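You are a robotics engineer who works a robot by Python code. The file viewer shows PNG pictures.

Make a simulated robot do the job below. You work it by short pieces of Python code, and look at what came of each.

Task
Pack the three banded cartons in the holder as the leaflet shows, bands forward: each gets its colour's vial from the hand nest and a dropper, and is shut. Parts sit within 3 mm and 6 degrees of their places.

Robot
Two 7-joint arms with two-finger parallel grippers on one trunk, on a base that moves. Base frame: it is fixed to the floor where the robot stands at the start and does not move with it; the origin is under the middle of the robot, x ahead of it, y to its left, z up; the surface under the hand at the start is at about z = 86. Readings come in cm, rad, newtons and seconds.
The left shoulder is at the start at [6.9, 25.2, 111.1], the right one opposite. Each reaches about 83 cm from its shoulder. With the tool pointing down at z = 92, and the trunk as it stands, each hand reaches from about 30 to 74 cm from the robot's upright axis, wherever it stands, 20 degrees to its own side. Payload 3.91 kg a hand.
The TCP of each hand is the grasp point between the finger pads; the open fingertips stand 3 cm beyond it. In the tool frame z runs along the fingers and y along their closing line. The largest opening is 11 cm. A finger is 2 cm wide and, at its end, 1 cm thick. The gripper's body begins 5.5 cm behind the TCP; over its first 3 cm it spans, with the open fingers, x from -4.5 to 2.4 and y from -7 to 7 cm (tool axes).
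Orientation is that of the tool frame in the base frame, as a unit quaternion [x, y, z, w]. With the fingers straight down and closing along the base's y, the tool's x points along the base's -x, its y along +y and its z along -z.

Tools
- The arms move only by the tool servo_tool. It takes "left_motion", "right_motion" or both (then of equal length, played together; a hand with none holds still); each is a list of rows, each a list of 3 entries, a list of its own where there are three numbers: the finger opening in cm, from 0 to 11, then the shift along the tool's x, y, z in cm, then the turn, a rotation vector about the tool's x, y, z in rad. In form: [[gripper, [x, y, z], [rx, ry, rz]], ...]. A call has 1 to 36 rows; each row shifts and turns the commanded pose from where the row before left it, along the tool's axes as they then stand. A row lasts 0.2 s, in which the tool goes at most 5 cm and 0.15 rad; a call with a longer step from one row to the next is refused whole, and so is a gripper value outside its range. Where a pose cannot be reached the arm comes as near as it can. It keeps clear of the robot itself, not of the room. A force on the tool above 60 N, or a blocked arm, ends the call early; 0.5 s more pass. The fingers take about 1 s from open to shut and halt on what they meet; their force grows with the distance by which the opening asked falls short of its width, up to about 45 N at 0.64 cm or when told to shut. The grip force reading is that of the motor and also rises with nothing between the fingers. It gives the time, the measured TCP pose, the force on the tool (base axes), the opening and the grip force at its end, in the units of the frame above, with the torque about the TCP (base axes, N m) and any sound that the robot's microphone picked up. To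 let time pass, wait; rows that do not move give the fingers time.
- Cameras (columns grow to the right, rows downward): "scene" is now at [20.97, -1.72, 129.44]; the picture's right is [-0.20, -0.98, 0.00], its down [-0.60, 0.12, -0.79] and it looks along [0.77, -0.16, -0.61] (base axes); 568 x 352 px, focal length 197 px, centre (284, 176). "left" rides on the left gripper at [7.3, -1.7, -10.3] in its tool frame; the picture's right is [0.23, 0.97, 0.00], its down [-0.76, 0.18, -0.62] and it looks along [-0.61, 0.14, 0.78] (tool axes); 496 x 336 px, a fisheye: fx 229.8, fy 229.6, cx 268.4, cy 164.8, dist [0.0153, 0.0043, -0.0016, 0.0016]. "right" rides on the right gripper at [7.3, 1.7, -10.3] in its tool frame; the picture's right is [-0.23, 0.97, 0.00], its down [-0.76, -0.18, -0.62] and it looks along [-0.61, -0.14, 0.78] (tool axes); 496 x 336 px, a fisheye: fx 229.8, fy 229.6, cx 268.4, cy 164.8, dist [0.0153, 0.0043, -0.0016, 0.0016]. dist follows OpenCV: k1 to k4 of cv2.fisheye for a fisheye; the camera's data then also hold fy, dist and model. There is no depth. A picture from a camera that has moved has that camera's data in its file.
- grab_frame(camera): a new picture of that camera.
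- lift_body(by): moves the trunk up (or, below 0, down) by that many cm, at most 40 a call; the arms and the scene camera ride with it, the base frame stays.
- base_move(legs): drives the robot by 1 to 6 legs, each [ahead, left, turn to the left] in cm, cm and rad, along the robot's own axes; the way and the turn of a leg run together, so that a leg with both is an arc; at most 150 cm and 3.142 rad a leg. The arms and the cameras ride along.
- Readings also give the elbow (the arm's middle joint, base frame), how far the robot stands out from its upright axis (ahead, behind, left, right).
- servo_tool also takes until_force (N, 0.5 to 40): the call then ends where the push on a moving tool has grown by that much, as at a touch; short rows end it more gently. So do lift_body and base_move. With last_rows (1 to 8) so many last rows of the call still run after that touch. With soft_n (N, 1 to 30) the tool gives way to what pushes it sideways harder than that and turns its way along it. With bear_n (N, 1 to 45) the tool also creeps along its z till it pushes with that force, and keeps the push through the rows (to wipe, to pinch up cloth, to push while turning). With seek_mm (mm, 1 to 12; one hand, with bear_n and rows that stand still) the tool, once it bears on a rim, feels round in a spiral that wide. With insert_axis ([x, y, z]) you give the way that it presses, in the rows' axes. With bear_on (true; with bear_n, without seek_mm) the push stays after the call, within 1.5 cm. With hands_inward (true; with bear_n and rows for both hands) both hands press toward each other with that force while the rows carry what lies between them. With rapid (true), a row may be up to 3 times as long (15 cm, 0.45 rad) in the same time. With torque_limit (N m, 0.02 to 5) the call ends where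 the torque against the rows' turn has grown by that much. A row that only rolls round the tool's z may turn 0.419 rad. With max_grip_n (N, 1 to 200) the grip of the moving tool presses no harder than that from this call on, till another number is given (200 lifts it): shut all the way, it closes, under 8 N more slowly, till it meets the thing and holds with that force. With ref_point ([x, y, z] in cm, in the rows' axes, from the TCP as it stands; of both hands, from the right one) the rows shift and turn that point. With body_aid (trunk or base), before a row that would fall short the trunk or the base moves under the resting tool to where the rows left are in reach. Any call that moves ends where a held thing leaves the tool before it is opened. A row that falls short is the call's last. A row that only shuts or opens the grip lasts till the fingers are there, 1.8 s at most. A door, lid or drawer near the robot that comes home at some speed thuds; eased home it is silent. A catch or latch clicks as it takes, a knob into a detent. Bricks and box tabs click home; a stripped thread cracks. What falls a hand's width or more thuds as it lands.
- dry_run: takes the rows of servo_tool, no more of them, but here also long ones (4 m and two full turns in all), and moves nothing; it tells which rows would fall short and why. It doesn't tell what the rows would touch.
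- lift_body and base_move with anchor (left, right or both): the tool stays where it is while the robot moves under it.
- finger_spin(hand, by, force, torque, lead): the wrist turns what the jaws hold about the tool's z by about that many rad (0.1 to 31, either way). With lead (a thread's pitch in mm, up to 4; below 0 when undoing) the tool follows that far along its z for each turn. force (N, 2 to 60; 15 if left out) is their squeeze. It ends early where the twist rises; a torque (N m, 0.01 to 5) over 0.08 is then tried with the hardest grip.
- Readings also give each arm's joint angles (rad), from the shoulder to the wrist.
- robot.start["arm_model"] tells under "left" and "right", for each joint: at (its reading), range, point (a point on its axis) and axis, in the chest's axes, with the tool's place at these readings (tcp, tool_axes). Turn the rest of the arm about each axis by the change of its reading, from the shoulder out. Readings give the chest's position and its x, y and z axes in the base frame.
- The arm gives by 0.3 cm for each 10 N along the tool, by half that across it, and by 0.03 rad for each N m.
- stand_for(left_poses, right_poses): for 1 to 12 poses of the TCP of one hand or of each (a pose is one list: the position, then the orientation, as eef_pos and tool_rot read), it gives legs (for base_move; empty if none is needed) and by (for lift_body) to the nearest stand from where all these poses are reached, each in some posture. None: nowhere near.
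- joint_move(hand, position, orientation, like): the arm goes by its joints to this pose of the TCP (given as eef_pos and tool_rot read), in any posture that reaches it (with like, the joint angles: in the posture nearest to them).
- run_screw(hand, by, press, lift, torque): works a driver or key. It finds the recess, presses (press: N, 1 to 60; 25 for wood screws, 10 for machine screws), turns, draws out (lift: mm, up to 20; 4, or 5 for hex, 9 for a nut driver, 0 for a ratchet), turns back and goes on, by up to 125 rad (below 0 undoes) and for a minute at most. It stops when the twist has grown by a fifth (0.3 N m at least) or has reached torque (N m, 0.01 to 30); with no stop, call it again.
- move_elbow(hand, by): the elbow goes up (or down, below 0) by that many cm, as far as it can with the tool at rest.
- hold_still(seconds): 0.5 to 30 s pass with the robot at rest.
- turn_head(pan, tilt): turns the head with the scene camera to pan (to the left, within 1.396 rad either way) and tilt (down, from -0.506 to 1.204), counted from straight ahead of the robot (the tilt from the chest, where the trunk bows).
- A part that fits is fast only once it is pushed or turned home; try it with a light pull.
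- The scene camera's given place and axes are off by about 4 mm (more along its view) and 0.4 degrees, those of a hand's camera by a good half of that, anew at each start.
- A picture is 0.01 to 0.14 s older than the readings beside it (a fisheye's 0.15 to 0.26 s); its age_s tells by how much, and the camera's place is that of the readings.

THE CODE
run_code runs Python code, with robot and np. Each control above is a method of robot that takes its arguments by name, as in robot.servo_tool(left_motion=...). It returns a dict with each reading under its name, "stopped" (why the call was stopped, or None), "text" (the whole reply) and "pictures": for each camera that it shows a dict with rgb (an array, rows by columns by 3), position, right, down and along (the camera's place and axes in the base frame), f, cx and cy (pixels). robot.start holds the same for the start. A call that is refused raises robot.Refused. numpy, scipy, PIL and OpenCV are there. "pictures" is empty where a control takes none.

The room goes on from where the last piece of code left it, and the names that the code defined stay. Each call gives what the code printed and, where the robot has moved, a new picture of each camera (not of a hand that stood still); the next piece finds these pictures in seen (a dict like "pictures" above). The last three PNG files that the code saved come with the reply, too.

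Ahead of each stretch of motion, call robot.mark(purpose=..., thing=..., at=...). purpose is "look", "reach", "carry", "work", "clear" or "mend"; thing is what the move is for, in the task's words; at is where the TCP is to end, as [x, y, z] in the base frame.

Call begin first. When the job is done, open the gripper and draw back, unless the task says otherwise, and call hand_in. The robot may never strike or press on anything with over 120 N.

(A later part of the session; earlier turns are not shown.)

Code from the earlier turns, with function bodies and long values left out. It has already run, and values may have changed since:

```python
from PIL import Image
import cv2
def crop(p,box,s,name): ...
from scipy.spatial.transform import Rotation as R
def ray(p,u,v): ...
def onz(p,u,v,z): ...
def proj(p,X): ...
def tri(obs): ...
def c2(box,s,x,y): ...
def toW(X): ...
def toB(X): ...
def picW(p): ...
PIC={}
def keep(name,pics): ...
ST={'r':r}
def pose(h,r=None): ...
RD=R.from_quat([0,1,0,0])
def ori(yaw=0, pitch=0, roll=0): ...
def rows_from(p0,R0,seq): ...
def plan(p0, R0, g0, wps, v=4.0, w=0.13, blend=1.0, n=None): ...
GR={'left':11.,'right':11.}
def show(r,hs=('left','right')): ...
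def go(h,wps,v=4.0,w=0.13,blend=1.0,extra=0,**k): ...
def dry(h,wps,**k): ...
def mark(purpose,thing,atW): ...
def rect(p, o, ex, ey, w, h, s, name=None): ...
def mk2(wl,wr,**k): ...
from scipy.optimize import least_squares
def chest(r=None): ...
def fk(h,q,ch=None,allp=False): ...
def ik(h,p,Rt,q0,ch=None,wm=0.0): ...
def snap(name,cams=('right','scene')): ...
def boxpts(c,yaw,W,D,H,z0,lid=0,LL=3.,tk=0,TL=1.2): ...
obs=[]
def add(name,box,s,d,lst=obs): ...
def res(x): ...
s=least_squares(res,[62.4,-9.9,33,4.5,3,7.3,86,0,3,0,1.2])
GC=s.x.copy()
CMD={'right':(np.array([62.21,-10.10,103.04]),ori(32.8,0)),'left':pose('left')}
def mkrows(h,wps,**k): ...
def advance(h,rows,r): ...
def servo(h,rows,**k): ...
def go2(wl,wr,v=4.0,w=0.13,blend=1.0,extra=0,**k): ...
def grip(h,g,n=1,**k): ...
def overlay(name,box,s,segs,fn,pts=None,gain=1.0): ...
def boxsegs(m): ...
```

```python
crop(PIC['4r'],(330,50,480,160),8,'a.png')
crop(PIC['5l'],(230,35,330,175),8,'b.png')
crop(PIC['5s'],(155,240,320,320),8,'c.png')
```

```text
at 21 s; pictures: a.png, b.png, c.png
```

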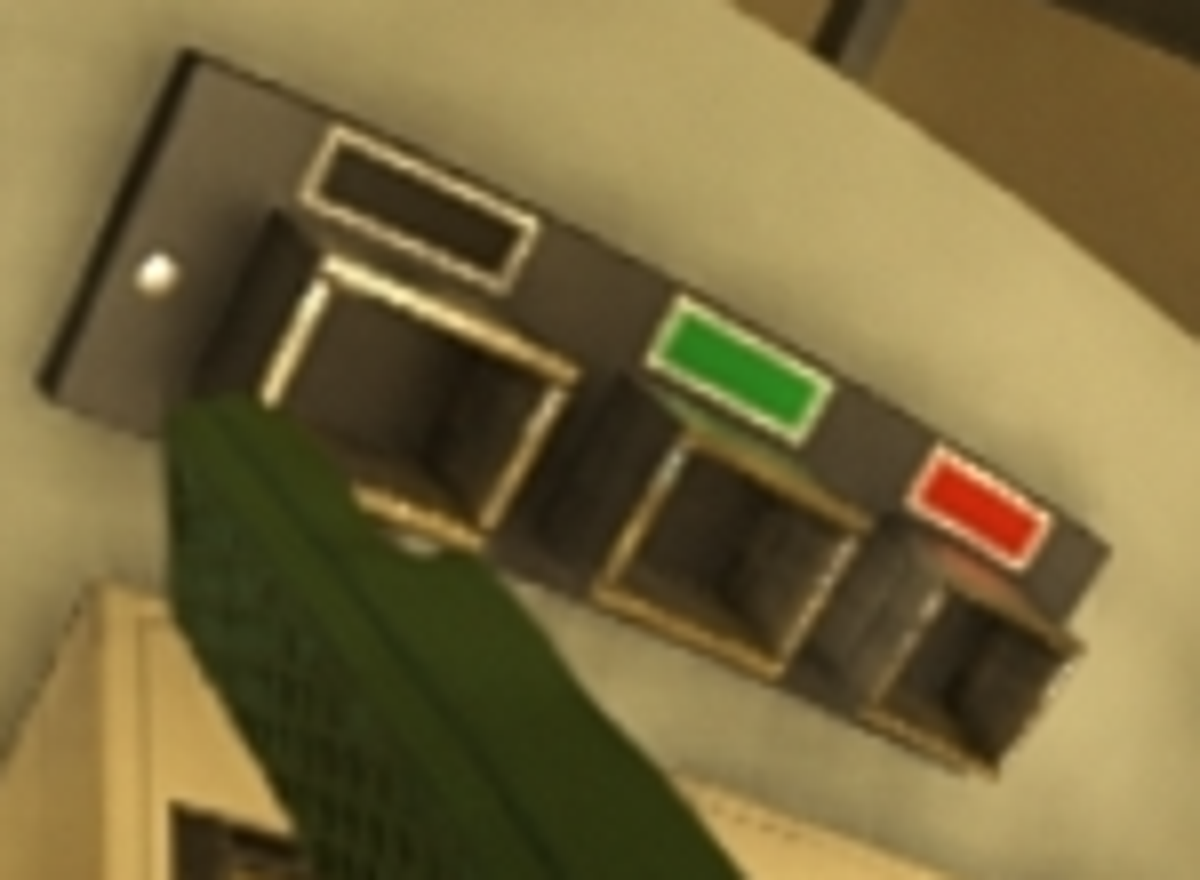

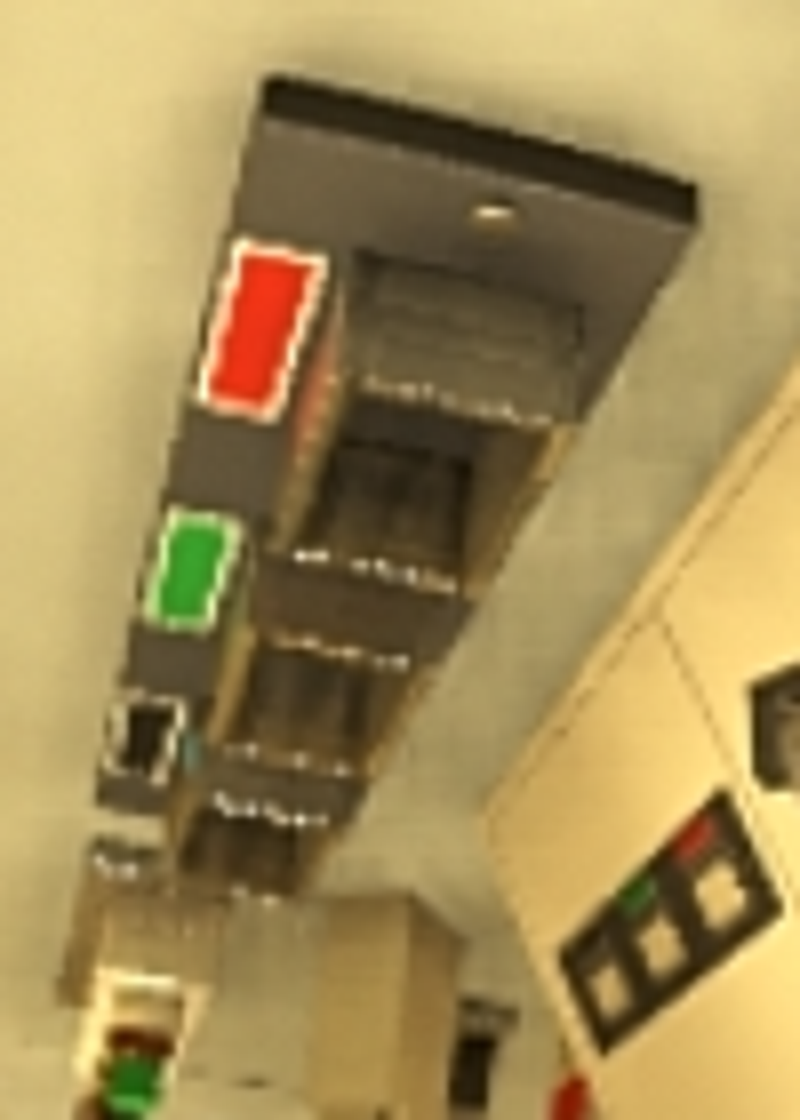

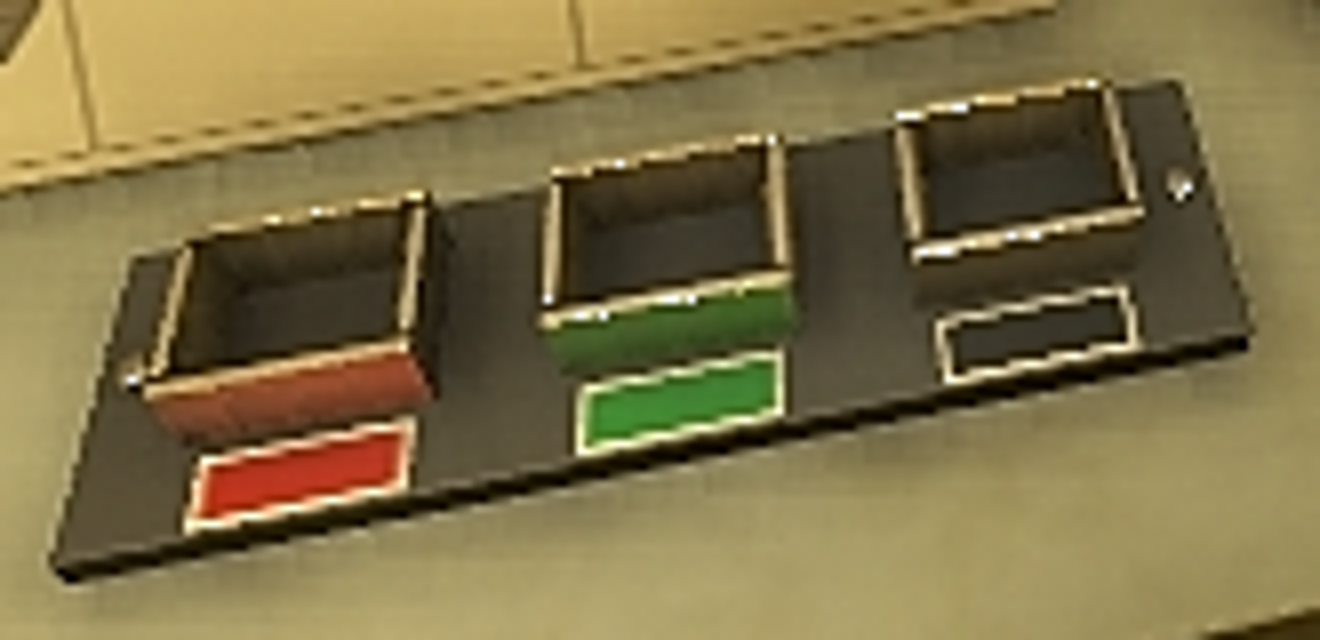

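```python
HO=[]
add('5r',(330,10),7,dict(KlFR=(403,147),KlBR=(358,226),KlFL=(609,292),KlBL=(570,362),GlFR=(745,398),GlBR=(705,463),GlFL=(885,517),GlBL=(848,578),RlFR=(977,603),RlBR=(940,659),RlFL=(1073,695),RlBL=(1037,747),sR=(197,293),KpFR=(398,270),KpFL=(657,441),KpBR=(282,480),KpBL=(545,630),GpFL=(925,660),GpBR=(653,700),GpBL=(827,815),RpFL=(1102,826),RpBL=(1010,952),RpBR=(898,866),plFR=(256,55),plFL=(1118,738),plBR=(72,429)),HO)
add('6r',(350,10),7,dict(KlFR=(609,286),KlBR=(542,391),KlFL=(821,496),KlBL=(764,584),GlFR=(940,640),GlBR=(886,717),GlBL=(1002,848),sR=(327,471),KpFR=(637,483),KpFL=(882,727),KpBR=(443,773),KpBL=(711,960),plFR=(447,135),plBR=(133,652),pbFR=(398,120),pbBR=(98,622)),HO)
add('4r',(330,50),8,dict(KlFR=(335,124),KlBR=(298,199),KlFL=(541,220),KlBL=(505,295),GlFR=(682,293),GlBR=(644,364),GlFL=(833,382),GlBL=(798,446),RlFR=(938,447),RlBR=(904,503),RlFL=(1053,517),RlBL=(1021,572),sR=(155,272),KpFR=(323,261),KpFL=(578,376),KpBL=(483,543),GpFL=(870,526),GpBR=(594,596),GpBL=(780,672),RpFL=(1080,650),plFL=(1113,548),plFR=(197,54)),HO)
add('5l',(230,35),8,dict(RlFL=(235,238),RlBL=(329,254),RlFR=(197,404),RlBR=(277,419),GlFL=(168,506),GlBL=(241,517),GlFR=(142,620),GlBR=(210,632),sL=(492,213),plFL=(258,113),plBL=(697,228),pbFL=(265,73),pbBL=(699,186)),HO)
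add('5s',(155,240),8,dict(RlBL=(196,456),RlBR=(418,419),RlFL=(184,536),RlFR=(411,489),GlBL=(579,384),GlBR=(783,348),GlFL=(579,458),GlFR=(784,414),KlBL=(933,320),KlBR=(1127,285),KlFL=(948,386),KlFR=(1140,345),sR=(1180,186),sL=(134,378),RpFL=(146,390),RpFR=(412,343),RpBR=(428,197),GpFL=(540,322),GpFR=(792,275),GpBR=(782,140),GpBL=(552,176),KpFL=(912,255),KpFR=(1143,210),KpBL=(897,118),KpBR=(1108,84),plFL=(52,558),plFR=(1252,330),plBR=(1181,80)),HO)
add('1l',(140,40),5,dict(KlFR=(710,130),KlBR=(699,168),KlFL=(834,163),KlBL=(824,203),GlFR=(925,192),GlBR=(917,228),GlFL=(1035,226),GlBL=(1024,261),RlFR=(1115,255),RlBR=(1103,287),RlFL=(1209,290),RlBL=(1197,322),sR=(636,208),KpFR=(690,196),KpFL=(838,232),KpBR=(666,288),KpBL=(808,322),GpFL=(1045,293),GpBL=(1008,378),GpBR=(882,336),RpFL=(1222,357),RpBL=(1188,428)),HO)
def holder(h):
    f,l,yaw,pitch,zp,zr,pw,pd,lf,lw,ld,sx,sy,hl,hf,hb,zt=h
    d={}
    for c,o in (('R',pitch),('G',0),('K',-pitch)):
        for a,sa in (('F',-1),('B',1)):
            for b,sb in (('L',1),('R',-1)):
                d[c+'p'+a+b]=[sa*pd/2,o+sb*pw/2,zr]
                d[c+'l'+a+b]=[lf+sa*ld/2,o+sb*lw/2,zp+0.03]
        d[c]=[0,o,zp]
    for b,sb in (('L',1),('R',-1)):
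        d['s'+b]=[sx,sb*sy,zp+0.08]
        d['plF'+b]=[hf,sb*hl,zp];d['plB'+b]=[hb,sb*hl,zp];d['pbF'+b]=[hf,sb*hl,zt];d['pbB'+b]=[hb,sb*hl,zt]
    Rz=R.from_euler('z',yaw,degrees=True)
    return {k:Rz.apply(v)+[f,l,0] for k,v in d.items()}
def corr(p,c,e=None):
    A=np.array([p['right'],p['down'],p['along']]).T
    U,_,Vt=np.linalg.svd(A);A=U@Vt
    q=dict(p);q['position']=p['position']+A@c[:3]
    A2=A@cv2.Rodrigues(np.radians(np.array(c[3:6],float)))[0]
    if e is not None:
        q['position']=q['position']+e[:3];A2=cv2.Rodrigues(np.radians(np.array(e[3:6],float)))[0]@A2
    q['right'],q['down'],q['along']=A2.T
    return q
names=sorted({o[0] for o in HO})
def unpack(x): return x[:17],dict(r=x[17:23],l=x[23:29],s=x[29:35]),{n:x[35+6*i:41+6*i] for i,n in enumerate(names)}
def res(x):
    h,C,E=unpack(x);m=holder(h);out=[]
    for n in names:
        p=corr(PIC[n],C[n[-1]],E[n]);oo=[o for o in HO if o[0]==n]
        out.append(((proj(p,np.array([m[o[1]] for o in oo]))-np.array([o[2] for o in oo]))/0.4).ravel())
    out+= [C['r']/0.2,C['l']/0.2,C['s']/0.4]+[E[n]/np.array([.04]*3+[.1]*3)/(3 if n[0] in '01' else 1) for n in names]
    return np.concatenate(out)
x0=np.r_[55.7,11.6,0,9,86.7,89.8,6,3.8,-3,4.6,1.4,0,13.5,14.5,-3.8,3,85.9,np.zeros(18+6*len(names))]
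s=least_squares(res,x0,loss='soft_l1');h,C,E=unpack(s.x)
print(h,C,E,np.sqrt(np.mean(s.fun**2)),sep='\n')
HM=holder(h);print(HM['R'],HM['G'],HM['K'])
cov=np.linalg.inv(s.jac.T@s.jac);print(np.sqrt(np.diag(cov))[:35])
```

```text
[55.61  12.027 -0.501  8.995 87.223 89.957  5.916  3.819 -3.175  5.048  1.583 -0.043 13.594 14.456 -4.091  3.088 86.205]
{'r': array([-0.016, -0.15 ,  0.08 , -0.09 ,  0.348,  0.154]), 'l': array([ 0.156,  0.085, -0.128, -0.176,  0.072, -0.035]), 's': array([-0.339,  0.014,  0.102,  0.129, -0.062, -0.006])}
{'1l': array([-0.029,  0.011,  0.035,  0.046,  0.209, -0.099]), '4r': array([ 0.028,  0.005, -0.006,  0.   , -0.089,  0.06 ]), '5l': array([ 0.003, -0.001,  0.002, -0.057,  0.008,  0.029]), '5r': array([-0.027, -0.016,  0.014,  0.078,  0.178,  0.001]), '5s': array([ 0.001,  0.002, -0.001,  0.001, -0.008,  0.003]), '6r': array([-0.002,  0.007, -0.013, -0.01 , -0.024, -0.056])}
0.7259889519385282
[55.689 21.022 87.223] [55.61  12.027 87.223] [55.532  3.032 87.223]
[0.144 0.138 0.178 0.041 0.203 0.195 0.038 0.029 0.022 0.032 0.02  0.032 0.064 0.067 0.033 0.037 0.212 0.148 0.196 0.153 0.173 0.182 0.175 0.174
 0.18  0.199 0.213 0.168 0.177 0.263 0.259 0.232 0.319 0.28  0.219]
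at 21 s; pictures: none, as the robot has not moved
```

```python
CAL=dict(C)
RAW=dict(PIC)
def keep(name,pics):
    for k,p in pics.items():
        RAW[name+k[0]]=picW(p);PIC[name+k[0]]=corr(RAW[name+k[0]],CAL[k[0]])
for n in RAW: PIC[n]=corr(RAW[n],CAL[n[-1]],E.get(n))
add('6r',(180,50),5,dict(FTR=(215,440),FTL=(651,354),FBL=(577,146),FBR=(290,212),BTR=(299,640),BTL=(682,578)))
o7=[];add('7r',(180,50),5,dict(FTR=(200,441),FTL=(632,354),FBL=(565,150),FBR=(278,215),BTR=(281,650)),o7)
def res(x):
    m=boxpts(x[:2],*x[2:11]);m2=boxpts(x[11:13],x[13],*x[3:11])
    return np.concatenate([(proj(PIC[n],m[k])[0]-uv)*(0.5 if n[-1]=='s' or k in('TL','TR') else 1) for n,k,uv in obs]+[proj(PIC[n],m2[k])[0]-uv for n,k,uv in o7])
s=least_squares(res,np.r_[GC,GC[:3]],loss='soft_l1');print(s.x,np.sqrt(np.mean(s.fun**2)))
p,Rt=pose('right');print('in hand',Rt.inv().apply(np.r_[s.x[11:13],s.x[6]+s.x[5]]-p))
```

```text
[ 62.149  -9.601  34.979   4.64    2.96    7.05   86.271 -14.697   2.672 -12.736   1.185  62.236  -9.78   34.937] 0.5168233594076281
in hand [0.218 0.132 0.21 ]
at 21 s; pictures: none, as the robot has not moved
```

```python
def tile(items,fn,gain=1.0):
    ims=[]
    for n,box,s in items:
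        a=np.array(Image.fromarray(PIC[n]['rgb']).crop(box).resize(((box[2]-box[0])*s,(box[3]-box[1])*s),Image.BICUBIC)).astype(float)
        ims.append((255*(a/255)**(1/gain)).astype(np.uint8))
    Image.fromarray(np.concatenate(ims,1)).save(fn)
tile([('4r',(160,120,220,190),10),('4r',(335,85,395,155),10)],'a.png',1.6)
tile([('6r',(175,115,235,185),10),('6r',(310,90,370,160),10)],'b.png',1.6)
tile([('5l',(145,85,205,155),10),('5l',(325,120,385,190),10)],'c.png',1.6)
```

```text
at 21 s; pictures: a.png, b.png, c.png
```

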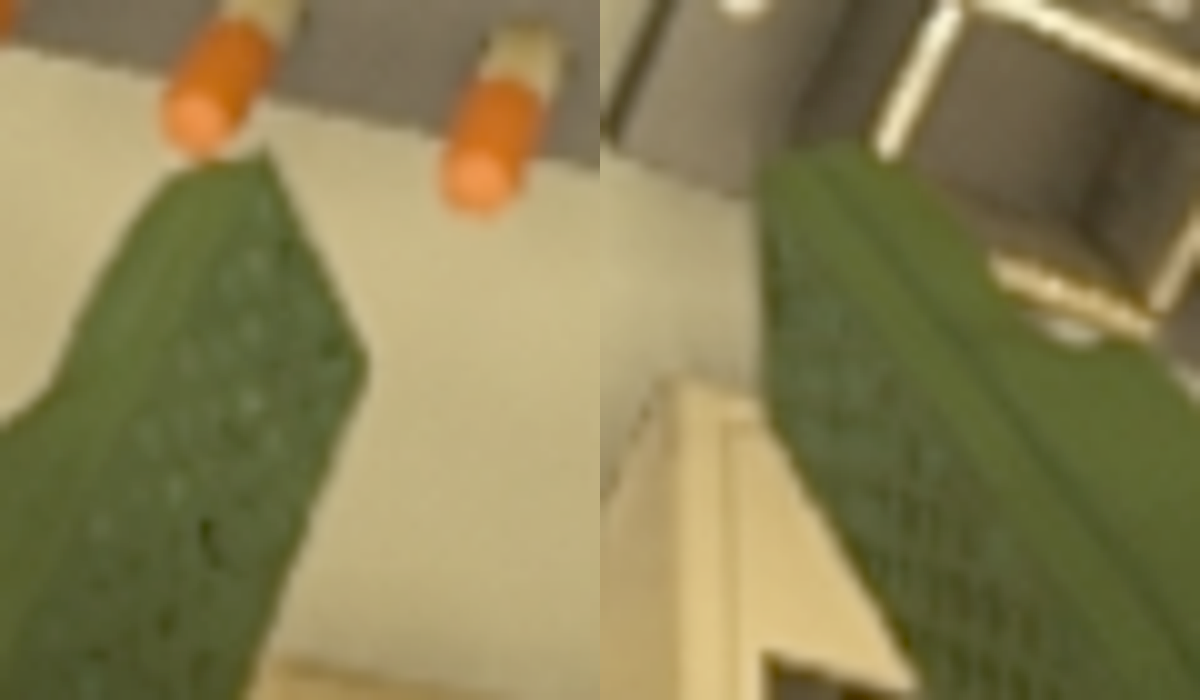

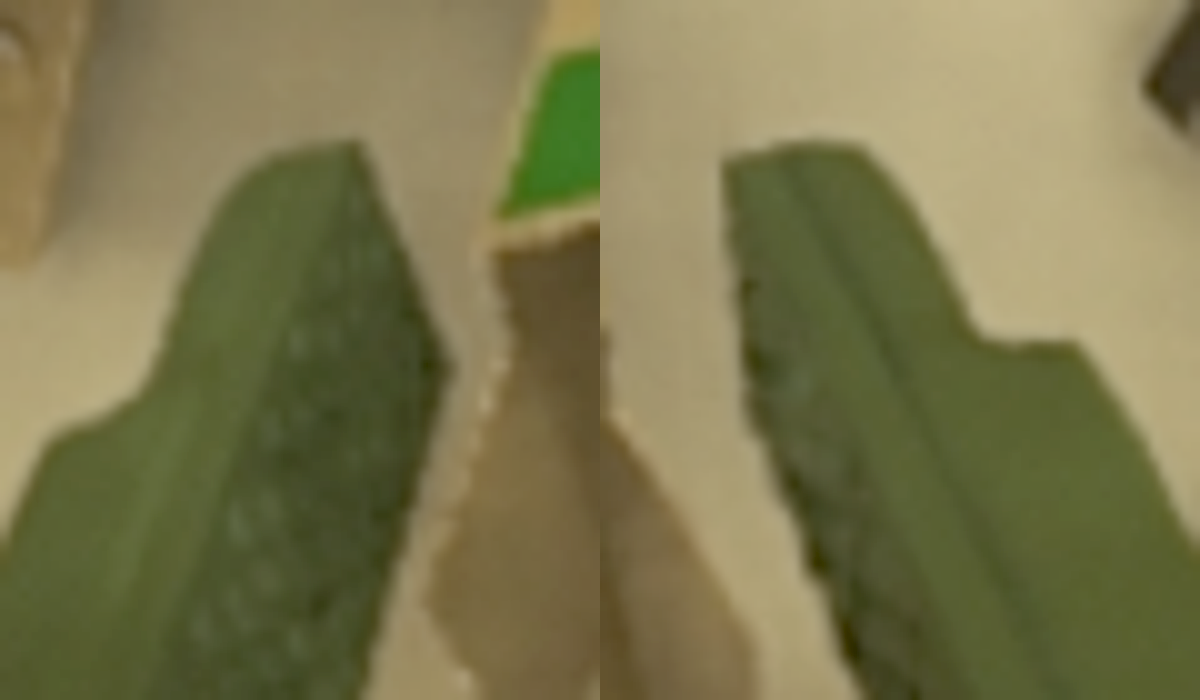

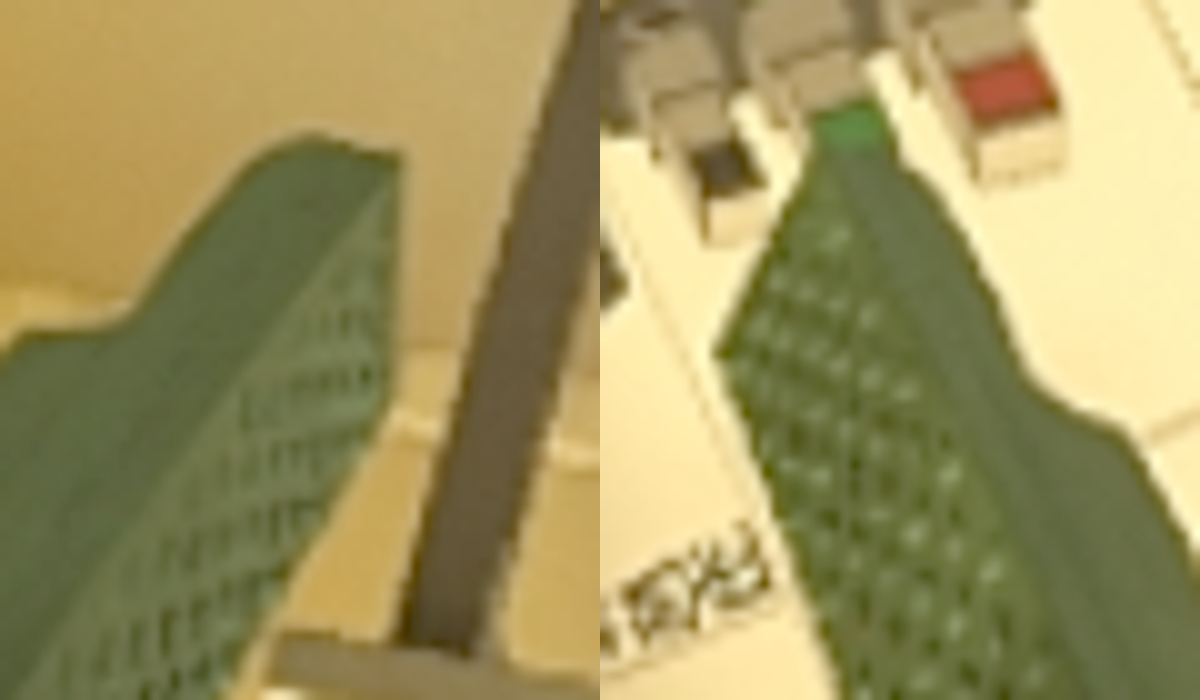

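```python
def totool(p,pos,Rt):
    q=dict(p);q['position']=Rt.inv().apply(p['position']-pos)
    for k in('right','down','along'): q[k]=Rt.inv().apply(p[k])
    return q
NOM={'r':totool(RAW['7r'],*pose('right')),'l':totool(RAW['5l'],*pose('left'))}
for k in 'rl': print([NOM[k][a] for a in('position','right','down','along')])
FO=[('r',10.99,1,-1,c2((160,120),10,268,148)),('r',10.99,-1,-1,c2((160,120),10,371,370)),('r',10.99,1,1,c2((335,85),10,157,165)),('r',10.99,-1,1,c2((335,85),10,167,415)),
('r',7.25,1,-1,c2((175,115),10,358,141)),('r',7.25,-1,-1,c2((175,115),10,455,370)),('r',7.25,1,1,c2((310,90),10,122,160)),('r',7.25,-1,1,c2((310,90),10,148,405)),
('l',11,1,-1,c2((145,85),10,401,152)),('l',11,-1,-1,c2((145,85),10,393,405)),('l',11,1,1,c2((325,120),10,216,140)),('l',11,-1,1,c2((325,120),10,112,352))]
P7,R7=pose('right')
NE=6*len(names)
def res2(x):
    h,C,E=unpack(x[:35+NE]);fg=x[35+NE:38+NE];cb=x[38+NE:]
    out=[res_h(x[:35+NE])]
    for c,w,sx,sy,uv in FO:
        out.append((proj(corr(NOM[c],C[c]),[sx*fg[0],sy*(w/2+fg[1]),fg[2]])[0]-uv)/0.4)
    out.append((fg-[1,0,3])/[0.1,0.05,0.15])
    m=boxpts(cb[:2],*cb[2:6],h[16],*cb[6:10]);m2=boxpts(cb[10:12],cb[12],*cb[3:6],h[16],*cb[6:10])
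    cam={n:corr(RAW[n],C[n[-1]],E[n if n!='7r' else '6r']) for n in names+['7r']}
    out+=[(proj(cam[n],m[k])[0]-uv)/0.6*(0.5 if n[-1]=='s' or k in('TL','TR') else 1) for n,k,uv in obs]+[(proj(cam[n],m2[k])[0]-uv)/0.6 for n,k,uv in o7]
    out.append([R7.inv().apply(np.r_[cb[10:12],P7[2]]-P7)[1]/0.02,(cb[3]-4.78)/0.04])
    return np.concatenate(out)
def res_h(x):
    h,C,E=unpack(x);m=holder(h);out=[]
    for n in names:
        p=corr(RAW[n],C[n[-1]],E[n]);oo=[o for o in HO if o[0]==n]
        out.append(((proj(p,np.array([m[o[1]] for o in oo]))-np.array([o[2] for o in oo]))/0.4).ravel())
    out+= [C['r']/0.2,C['l']/0.2,C['s']/0.4]+[E[n]/np.array([.04]*3+[.1]*3)/(3 if n[0] in '01' else 1) for n in names]
    return np.concatenate(out)
x0=np.r_[h,C['r'],C['l'],C['s'],np.concatenate([E[n] for n in names]),1,0,3,62.3,-9.7,35,4.78,3,7.1,-15,2.7,-10,1.2,62.3,-9.7,35]
s=least_squares(res2,x0,loss='soft_l1');h,C,E=unpack(s.x[:35+NE]);print(h,C,s.x[35+NE:],np.sqrt(np.mean(s.fun**2)),sep='\n')
HM=holder(h);print(HM['R'],HM['G'],HM['K'])
cb=s.x[38+NE:];print('in hand',R7.inv().apply(np.r_[cb[10:12],h[16]]-P7))
CAL=dict(C)
for n in RAW: PIC[n]=corr(RAW[n],CAL[n[-1]],E.get(n))
```

```text
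[array([  7.301,   1.763, -10.331]), array([-0.228,  0.974,  0.   ]), array([-0.763, -0.178, -0.621]), array([-0.605, -0.142,  0.784])]
[array([  7.339,  -1.61 , -10.171]), array([ 0.225,  0.974, -0.002]), array([-0.762,  0.175, -0.623]), array([-0.607,  0.142,  0.782])]
[55.639 12.009 -0.291  9.016 87.17  89.905  5.931  3.827 -3.189  5.061  1.587 -0.046 13.627 14.493 -4.105  3.096 86.149]
{'r': array([-0.15 , -0.041,  0.164, -0.004,  0.518,  0.012]), 'l': array([ 0.037,  0.099, -0.217, -0.152,  0.214, -0.173]), 's': array([-0.234, -0.032,  0.091,  0.114, -0.196, -0.093])}
[  0.952   0.067   2.995  62.296  -9.644  35.229   4.67    2.963   7.111 -15.536   2.631 -11.969   1.198  62.397  -9.825  35.171]
0.7660064571187829
[55.685 21.025 87.17 ] [55.639 12.009 87.17 ] [55.593  2.993 87.17 ]
in hand [0.081 0.013 7.382]
at 21 s; pictures: none, as the robot has not moved
```

```python
PAIRS=[]
def snap(name,cams=('right','scene')):
    for c in cams:
        g=robot.grab_frame(camera=c);keep(name,g['pictures'])
        if c!='scene':
            rr=g if c+'_eef_pos' in g else ST['r']
            POSE[name+c[0]]=pose(c,rr)
POSE={}
mark('carry','the green carton',[55.72,12.01,94.55])
r=go('right',[([62.4,-9.6,99.6],ori(35,0),0),([55.72,12.01,99.6],ori(-0.3,0),0),([55.72,12.01,98.1],ori(-0.3,0),0,1.5)],v=3.5)
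snap('8',('right','left','scene'))
def pocketsegs(c):
    k=[c+'pFL',c+'pFR',c+'pBR',c+'pBL',c+'pFL'];k2=[c+'lFL',c+'lFR',c+'lBR',c+'lBL',c+'lFL']
    return [(HM[a],HM[b]) for a,b in zip(k,k[1:])]+[(HM[a],HM[b]) for a,b in zip(k2,k2[1:])]
p,Rt=pose('right');c=p+Rt.apply([0.08,0,7.38])
m=boxpts(c[:2],-0.3,4.75,3.05,7.15,c[2],-15,2.7,-10,1.2)
segs=boxsegs(m)+[(m['FBL'],m['BBL']),(m['BBL'],m['BTL'])]+pocketsegs('G')+pocketsegs('R')+pocketsegs('K')
overlay('8r',(140,20,400,190),5,segs,'a.png',gain=1.3)
overlay('8l',(220,70,320,200),8,segs,'b.png')
print(totool(RAW['8r'],*POSE['8r'])['position'],totool(RAW['8l'],*POSE['8l'])['position'])
```

```text
t 23.3 stopped: None
right W [55.848 11.829 98.04 ] yaw,roll,pitch [-0.2 -0.  -0.1] F [-0.1 -0.1 -0.2] w 4.77 gf 6.0 q [2.384, 0.131, -1.731, 1.705, 1.864, -1.419, 1.534]
  > right joints allow a turn about the tool's z of: [1.92, -4.538]
   meas-cmd right [ 0.128 -0.181 -0.06 ]
[  7.527   1.781 -10.286] [  7.331  -1.619 -10.177]
at 23 s; pictures: scene, right, a.png, b.png
```

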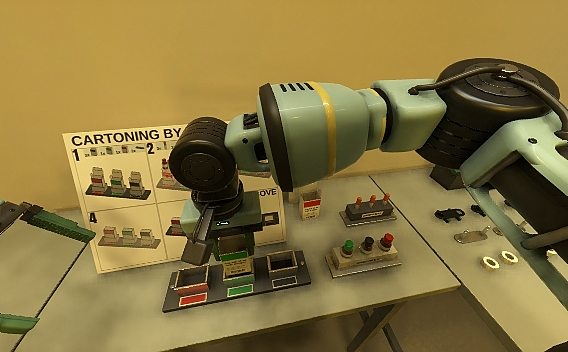

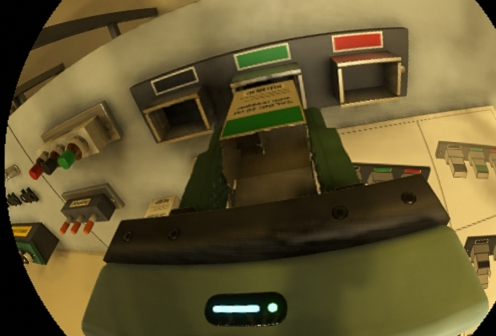

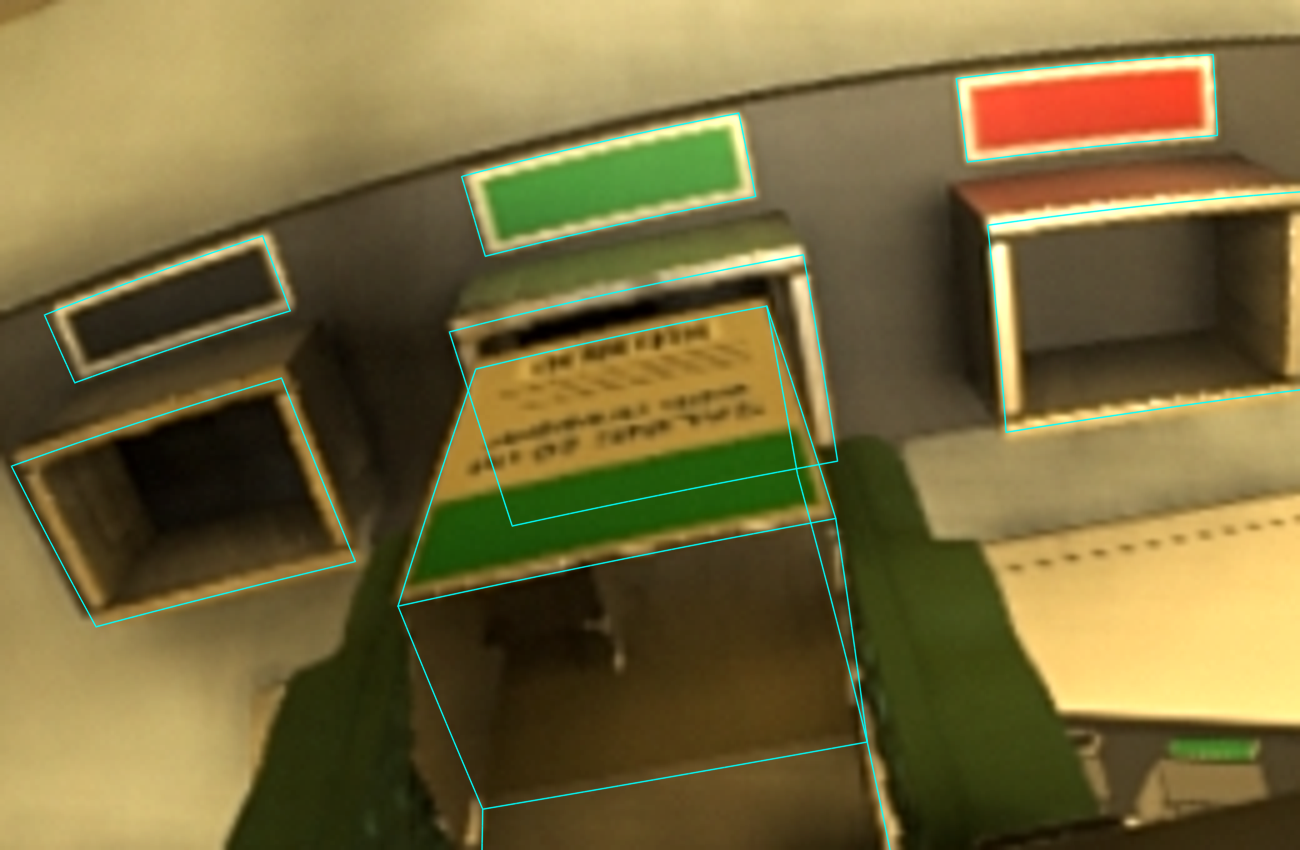

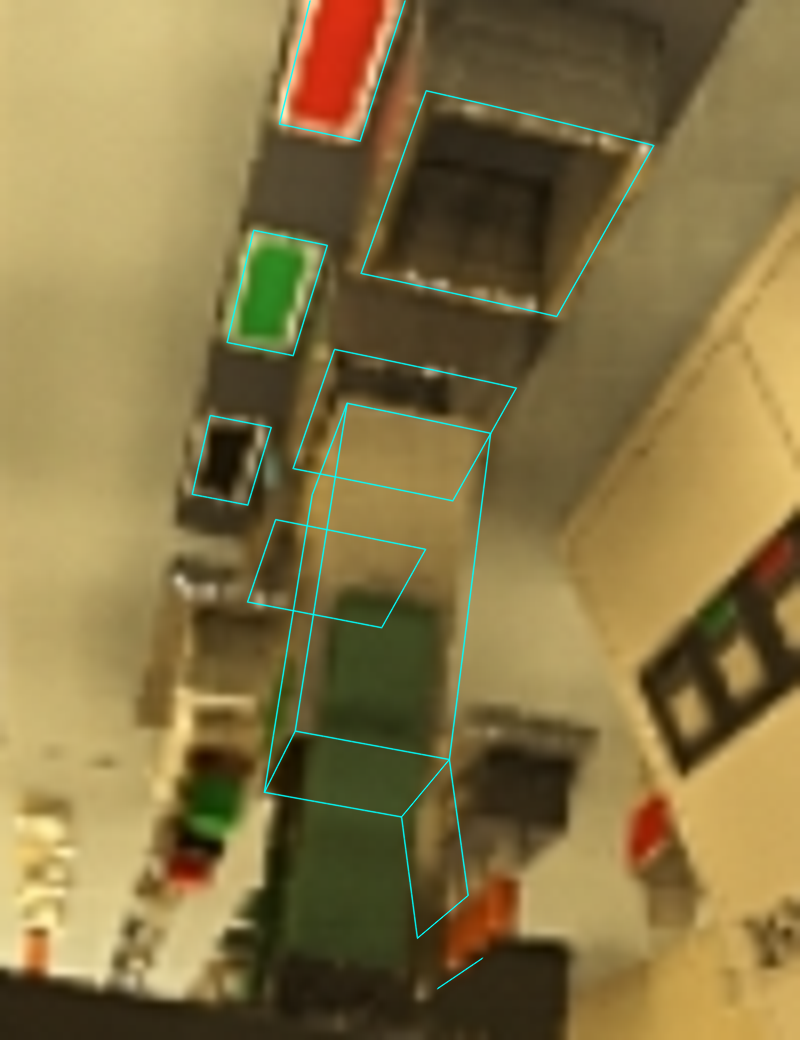

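```python
def axes(p):
    A=np.array([p['right'],p['down'],p['along']]).T
    U,_,Vt=np.linalg.svd(A);return U@Vt
def tcpcam(n):
    p=RAW[n];N=NOM[n[-1]]
    Rt=R.from_matrix(axes(p)@axes(N).T)
    return p['position']-Rt.apply(N['position']),Rt
def eul(Rt):
    e=(Rt*RD.inv()).as_euler('ZXY',degrees=True);return np.round([e[0],e[1],-e[2]],2)
for n in ('0r','4r','5r','6r','7r','8r','2l','3l','5l','8l'):
    p,Rt=tcpcam(n);print(n,p,eul(Rt))
p,Rt=tcpcam('8r');c=p+Rt.apply([0.08,0,7.38]);print(c,HM['G'])
m=boxpts(c[:2],-0.3,4.75,3.05,7.15,c[2],-15,2.7,-10,1.2)
segs=boxsegs(m)+[(m['FBL'],m['BBL']),(m['BBL'],m['BTL'])]+pocketsegs('G')
overlay('8r',(200,40,340,190),7,segs,'a.png',gain=1.3)
overlay('8l',(220,70,320,200),8,segs,'b.png')
```

```text
0r [ 40.476 -29.272 120.435] [16.97  0.06  0.22]
4r [ 56.043 -14.011 108.989] [28.2  -0.05  0.31]
5r [ 62.304 -10.152 103.006] [32.76 -0.21  0.24]
6r [62.487 -9.755 93.519] [35.14 -0.09 -0.26]
7r [62.491 -9.762 93.53 ] [35.13 -0.08 -0.24]
8r [55.678 11.848 98.034] [-0.16 -0.02  0.19]
2l [ 65.602  16.982 107.575] [-9.85 -0.07 41.97]
Traceback (most recent call last):
  File "code22", line 12, in <module>
    p,Rt=tcpcam(n);print(n,p,eul(Rt))
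         ~~~~~~^^^
  File "code22", line 6, in tcpcam
    p=RAW[n];N=NOM[n[-1]]
      ~~~^^^
KeyError: '3l'
at 23 s; pictures: none, as the robot has not moved
```

```python
r=go('right',[([55.75,12.13,97.5],ori(-0.4,0),0,1.0),([55.75,12.1,94.3],ori(-0.4,0),0,0.6)],blend=0.6,until_force=3)
snap('9',('right','left'))
p,Rt=tcpcam('9r');c=p+Rt.apply([0.08,0,7.38]);print(p,c,HM['G'])
m=boxpts(HM['G'][:2],-0.3,4.75,3.05,7.15,87.17,-15,2.7,-10,1.2)
segs=boxsegs(m)+[(m['FBL'],m['BBL']),(m['BBL'],m['BTL'])]+pocketsegs('G')
overlay('9r',(200,40,340,190),7,segs,'a.png',gain=1.3)
```

```text
t 25.6 stopped: stopped in row 7 (right hand): the force on the tool changed by as much as was asked; the commanded pose now lies on the row's line, as far along as the tool got
right W [55.763 11.97  94.74 ] yaw,roll,pitch [-0.1 -0.1  0. ] F [-0.   0.4  0.1] w 4.77 gf 6.4 q [2.36, 0.119, -1.784, 1.717, 1.826, -1.361, 1.548]
  > right joints allow a turn about the tool's z of: [1.92, -4.538]
  > stopped in row 7 (right hand): the force on the tool changed by as much as was asked; the commanded pose now lies on the row's line, as far along as the tool got
   meas-cmd right [0. 0. 0.]
[55.689 12.011 94.639] [55.627 11.999 87.259] [55.639 12.009 87.17 ]
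at 26 s; pictures: scene, right, a.png
```

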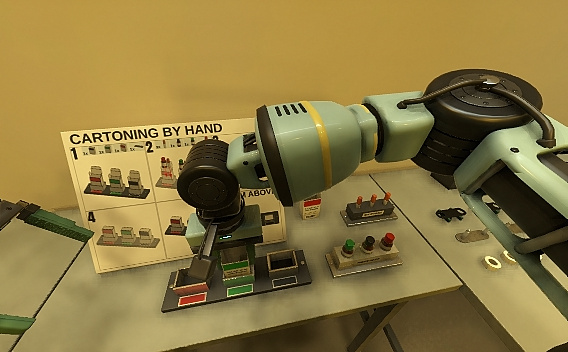

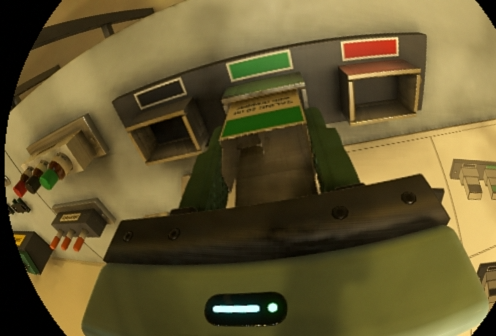

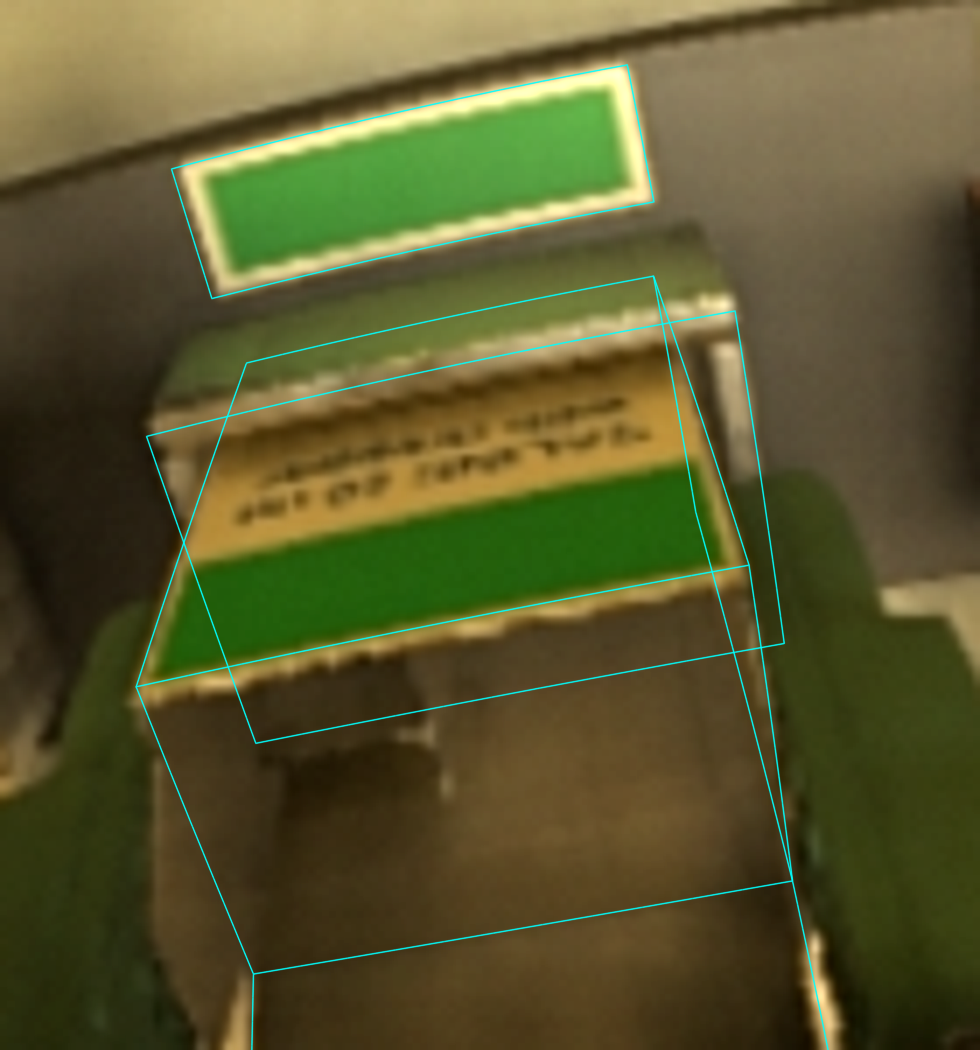

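```python
def advance(h,rows,r):
    p,Rt=CMD[h]
    for g,t,w in rows:
        p=p+Rt.apply(t);Rt=Rt*R.from_rotvec(w)
    GR[h]=rows[-1][0]
    g=robot.grab_frame(camera=h);keep('_',g['pictures']);tp=tcpcam('_'+h[0])
    if r['stopped']: CMD[h]=tp
    else: CMD[h]=(p,Rt)
    print('   tcp(cam)',tp[0],eul(tp[1]),'-cmd',tp[0]-CMD[h][0])
CMD['right']=(np.array([55.75,12.1,94.64]),ori(-0.4,0))
mark('clear','the green carton',[62,9.5,103])
r=grip('right',7.0)
r=go('right',[([55.75,12.1,102],ori(-0.4,0),7.4),([62,9.5,103],ori(-2,0),7.4)],v=3)
snap('10',('right','left','scene'))
tile([('10r',(220,0,380,130),8)],'a.png',1.5)
tile([('10l',(220,70,320,200),8)],'b.png',1.0)
tile([('10s',(205,200,285,300),10)],'c.png',1.2)
```

```text
t 26.1 stopped: None
right W [55.754 11.967 94.73 ] yaw,roll,pitch [-0.1 -0.1  0. ] F [0.1 0.7 1.2] w 6.98 gf 0.2 q [2.36, 0.119, -1.784, 1.717, 1.826, -1.36, 1.55]
  > right joints allow a turn about the tool's z of: [1.92, -4.538]
   tcp(cam) [55.684 11.998 94.64 ] [ 0.03 -0.1   0.14] -cmd [-0.066 -0.102 -0.   ]
t 27.8 stopped: None
right W [ 61.863   9.377 103.06 ] yaw,roll,pitch [-1.7  0.2 -0. ] F [ 0.6 -0.5 -0.1] w 7.36 gf 0.0 q [2.423, 0.164, -1.693, 1.496, 1.918, -1.536, 1.342]
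  > right joints allow a turn about the tool's z of: [2.094, -4.363]
   tcp(cam) [ 61.764   9.335 102.988] [-1.7  -0.05  0.06] -cmd [-0.236 -0.165 -0.012]
at 28 s; pictures: scene, right, a.png, b.png, c.png
```

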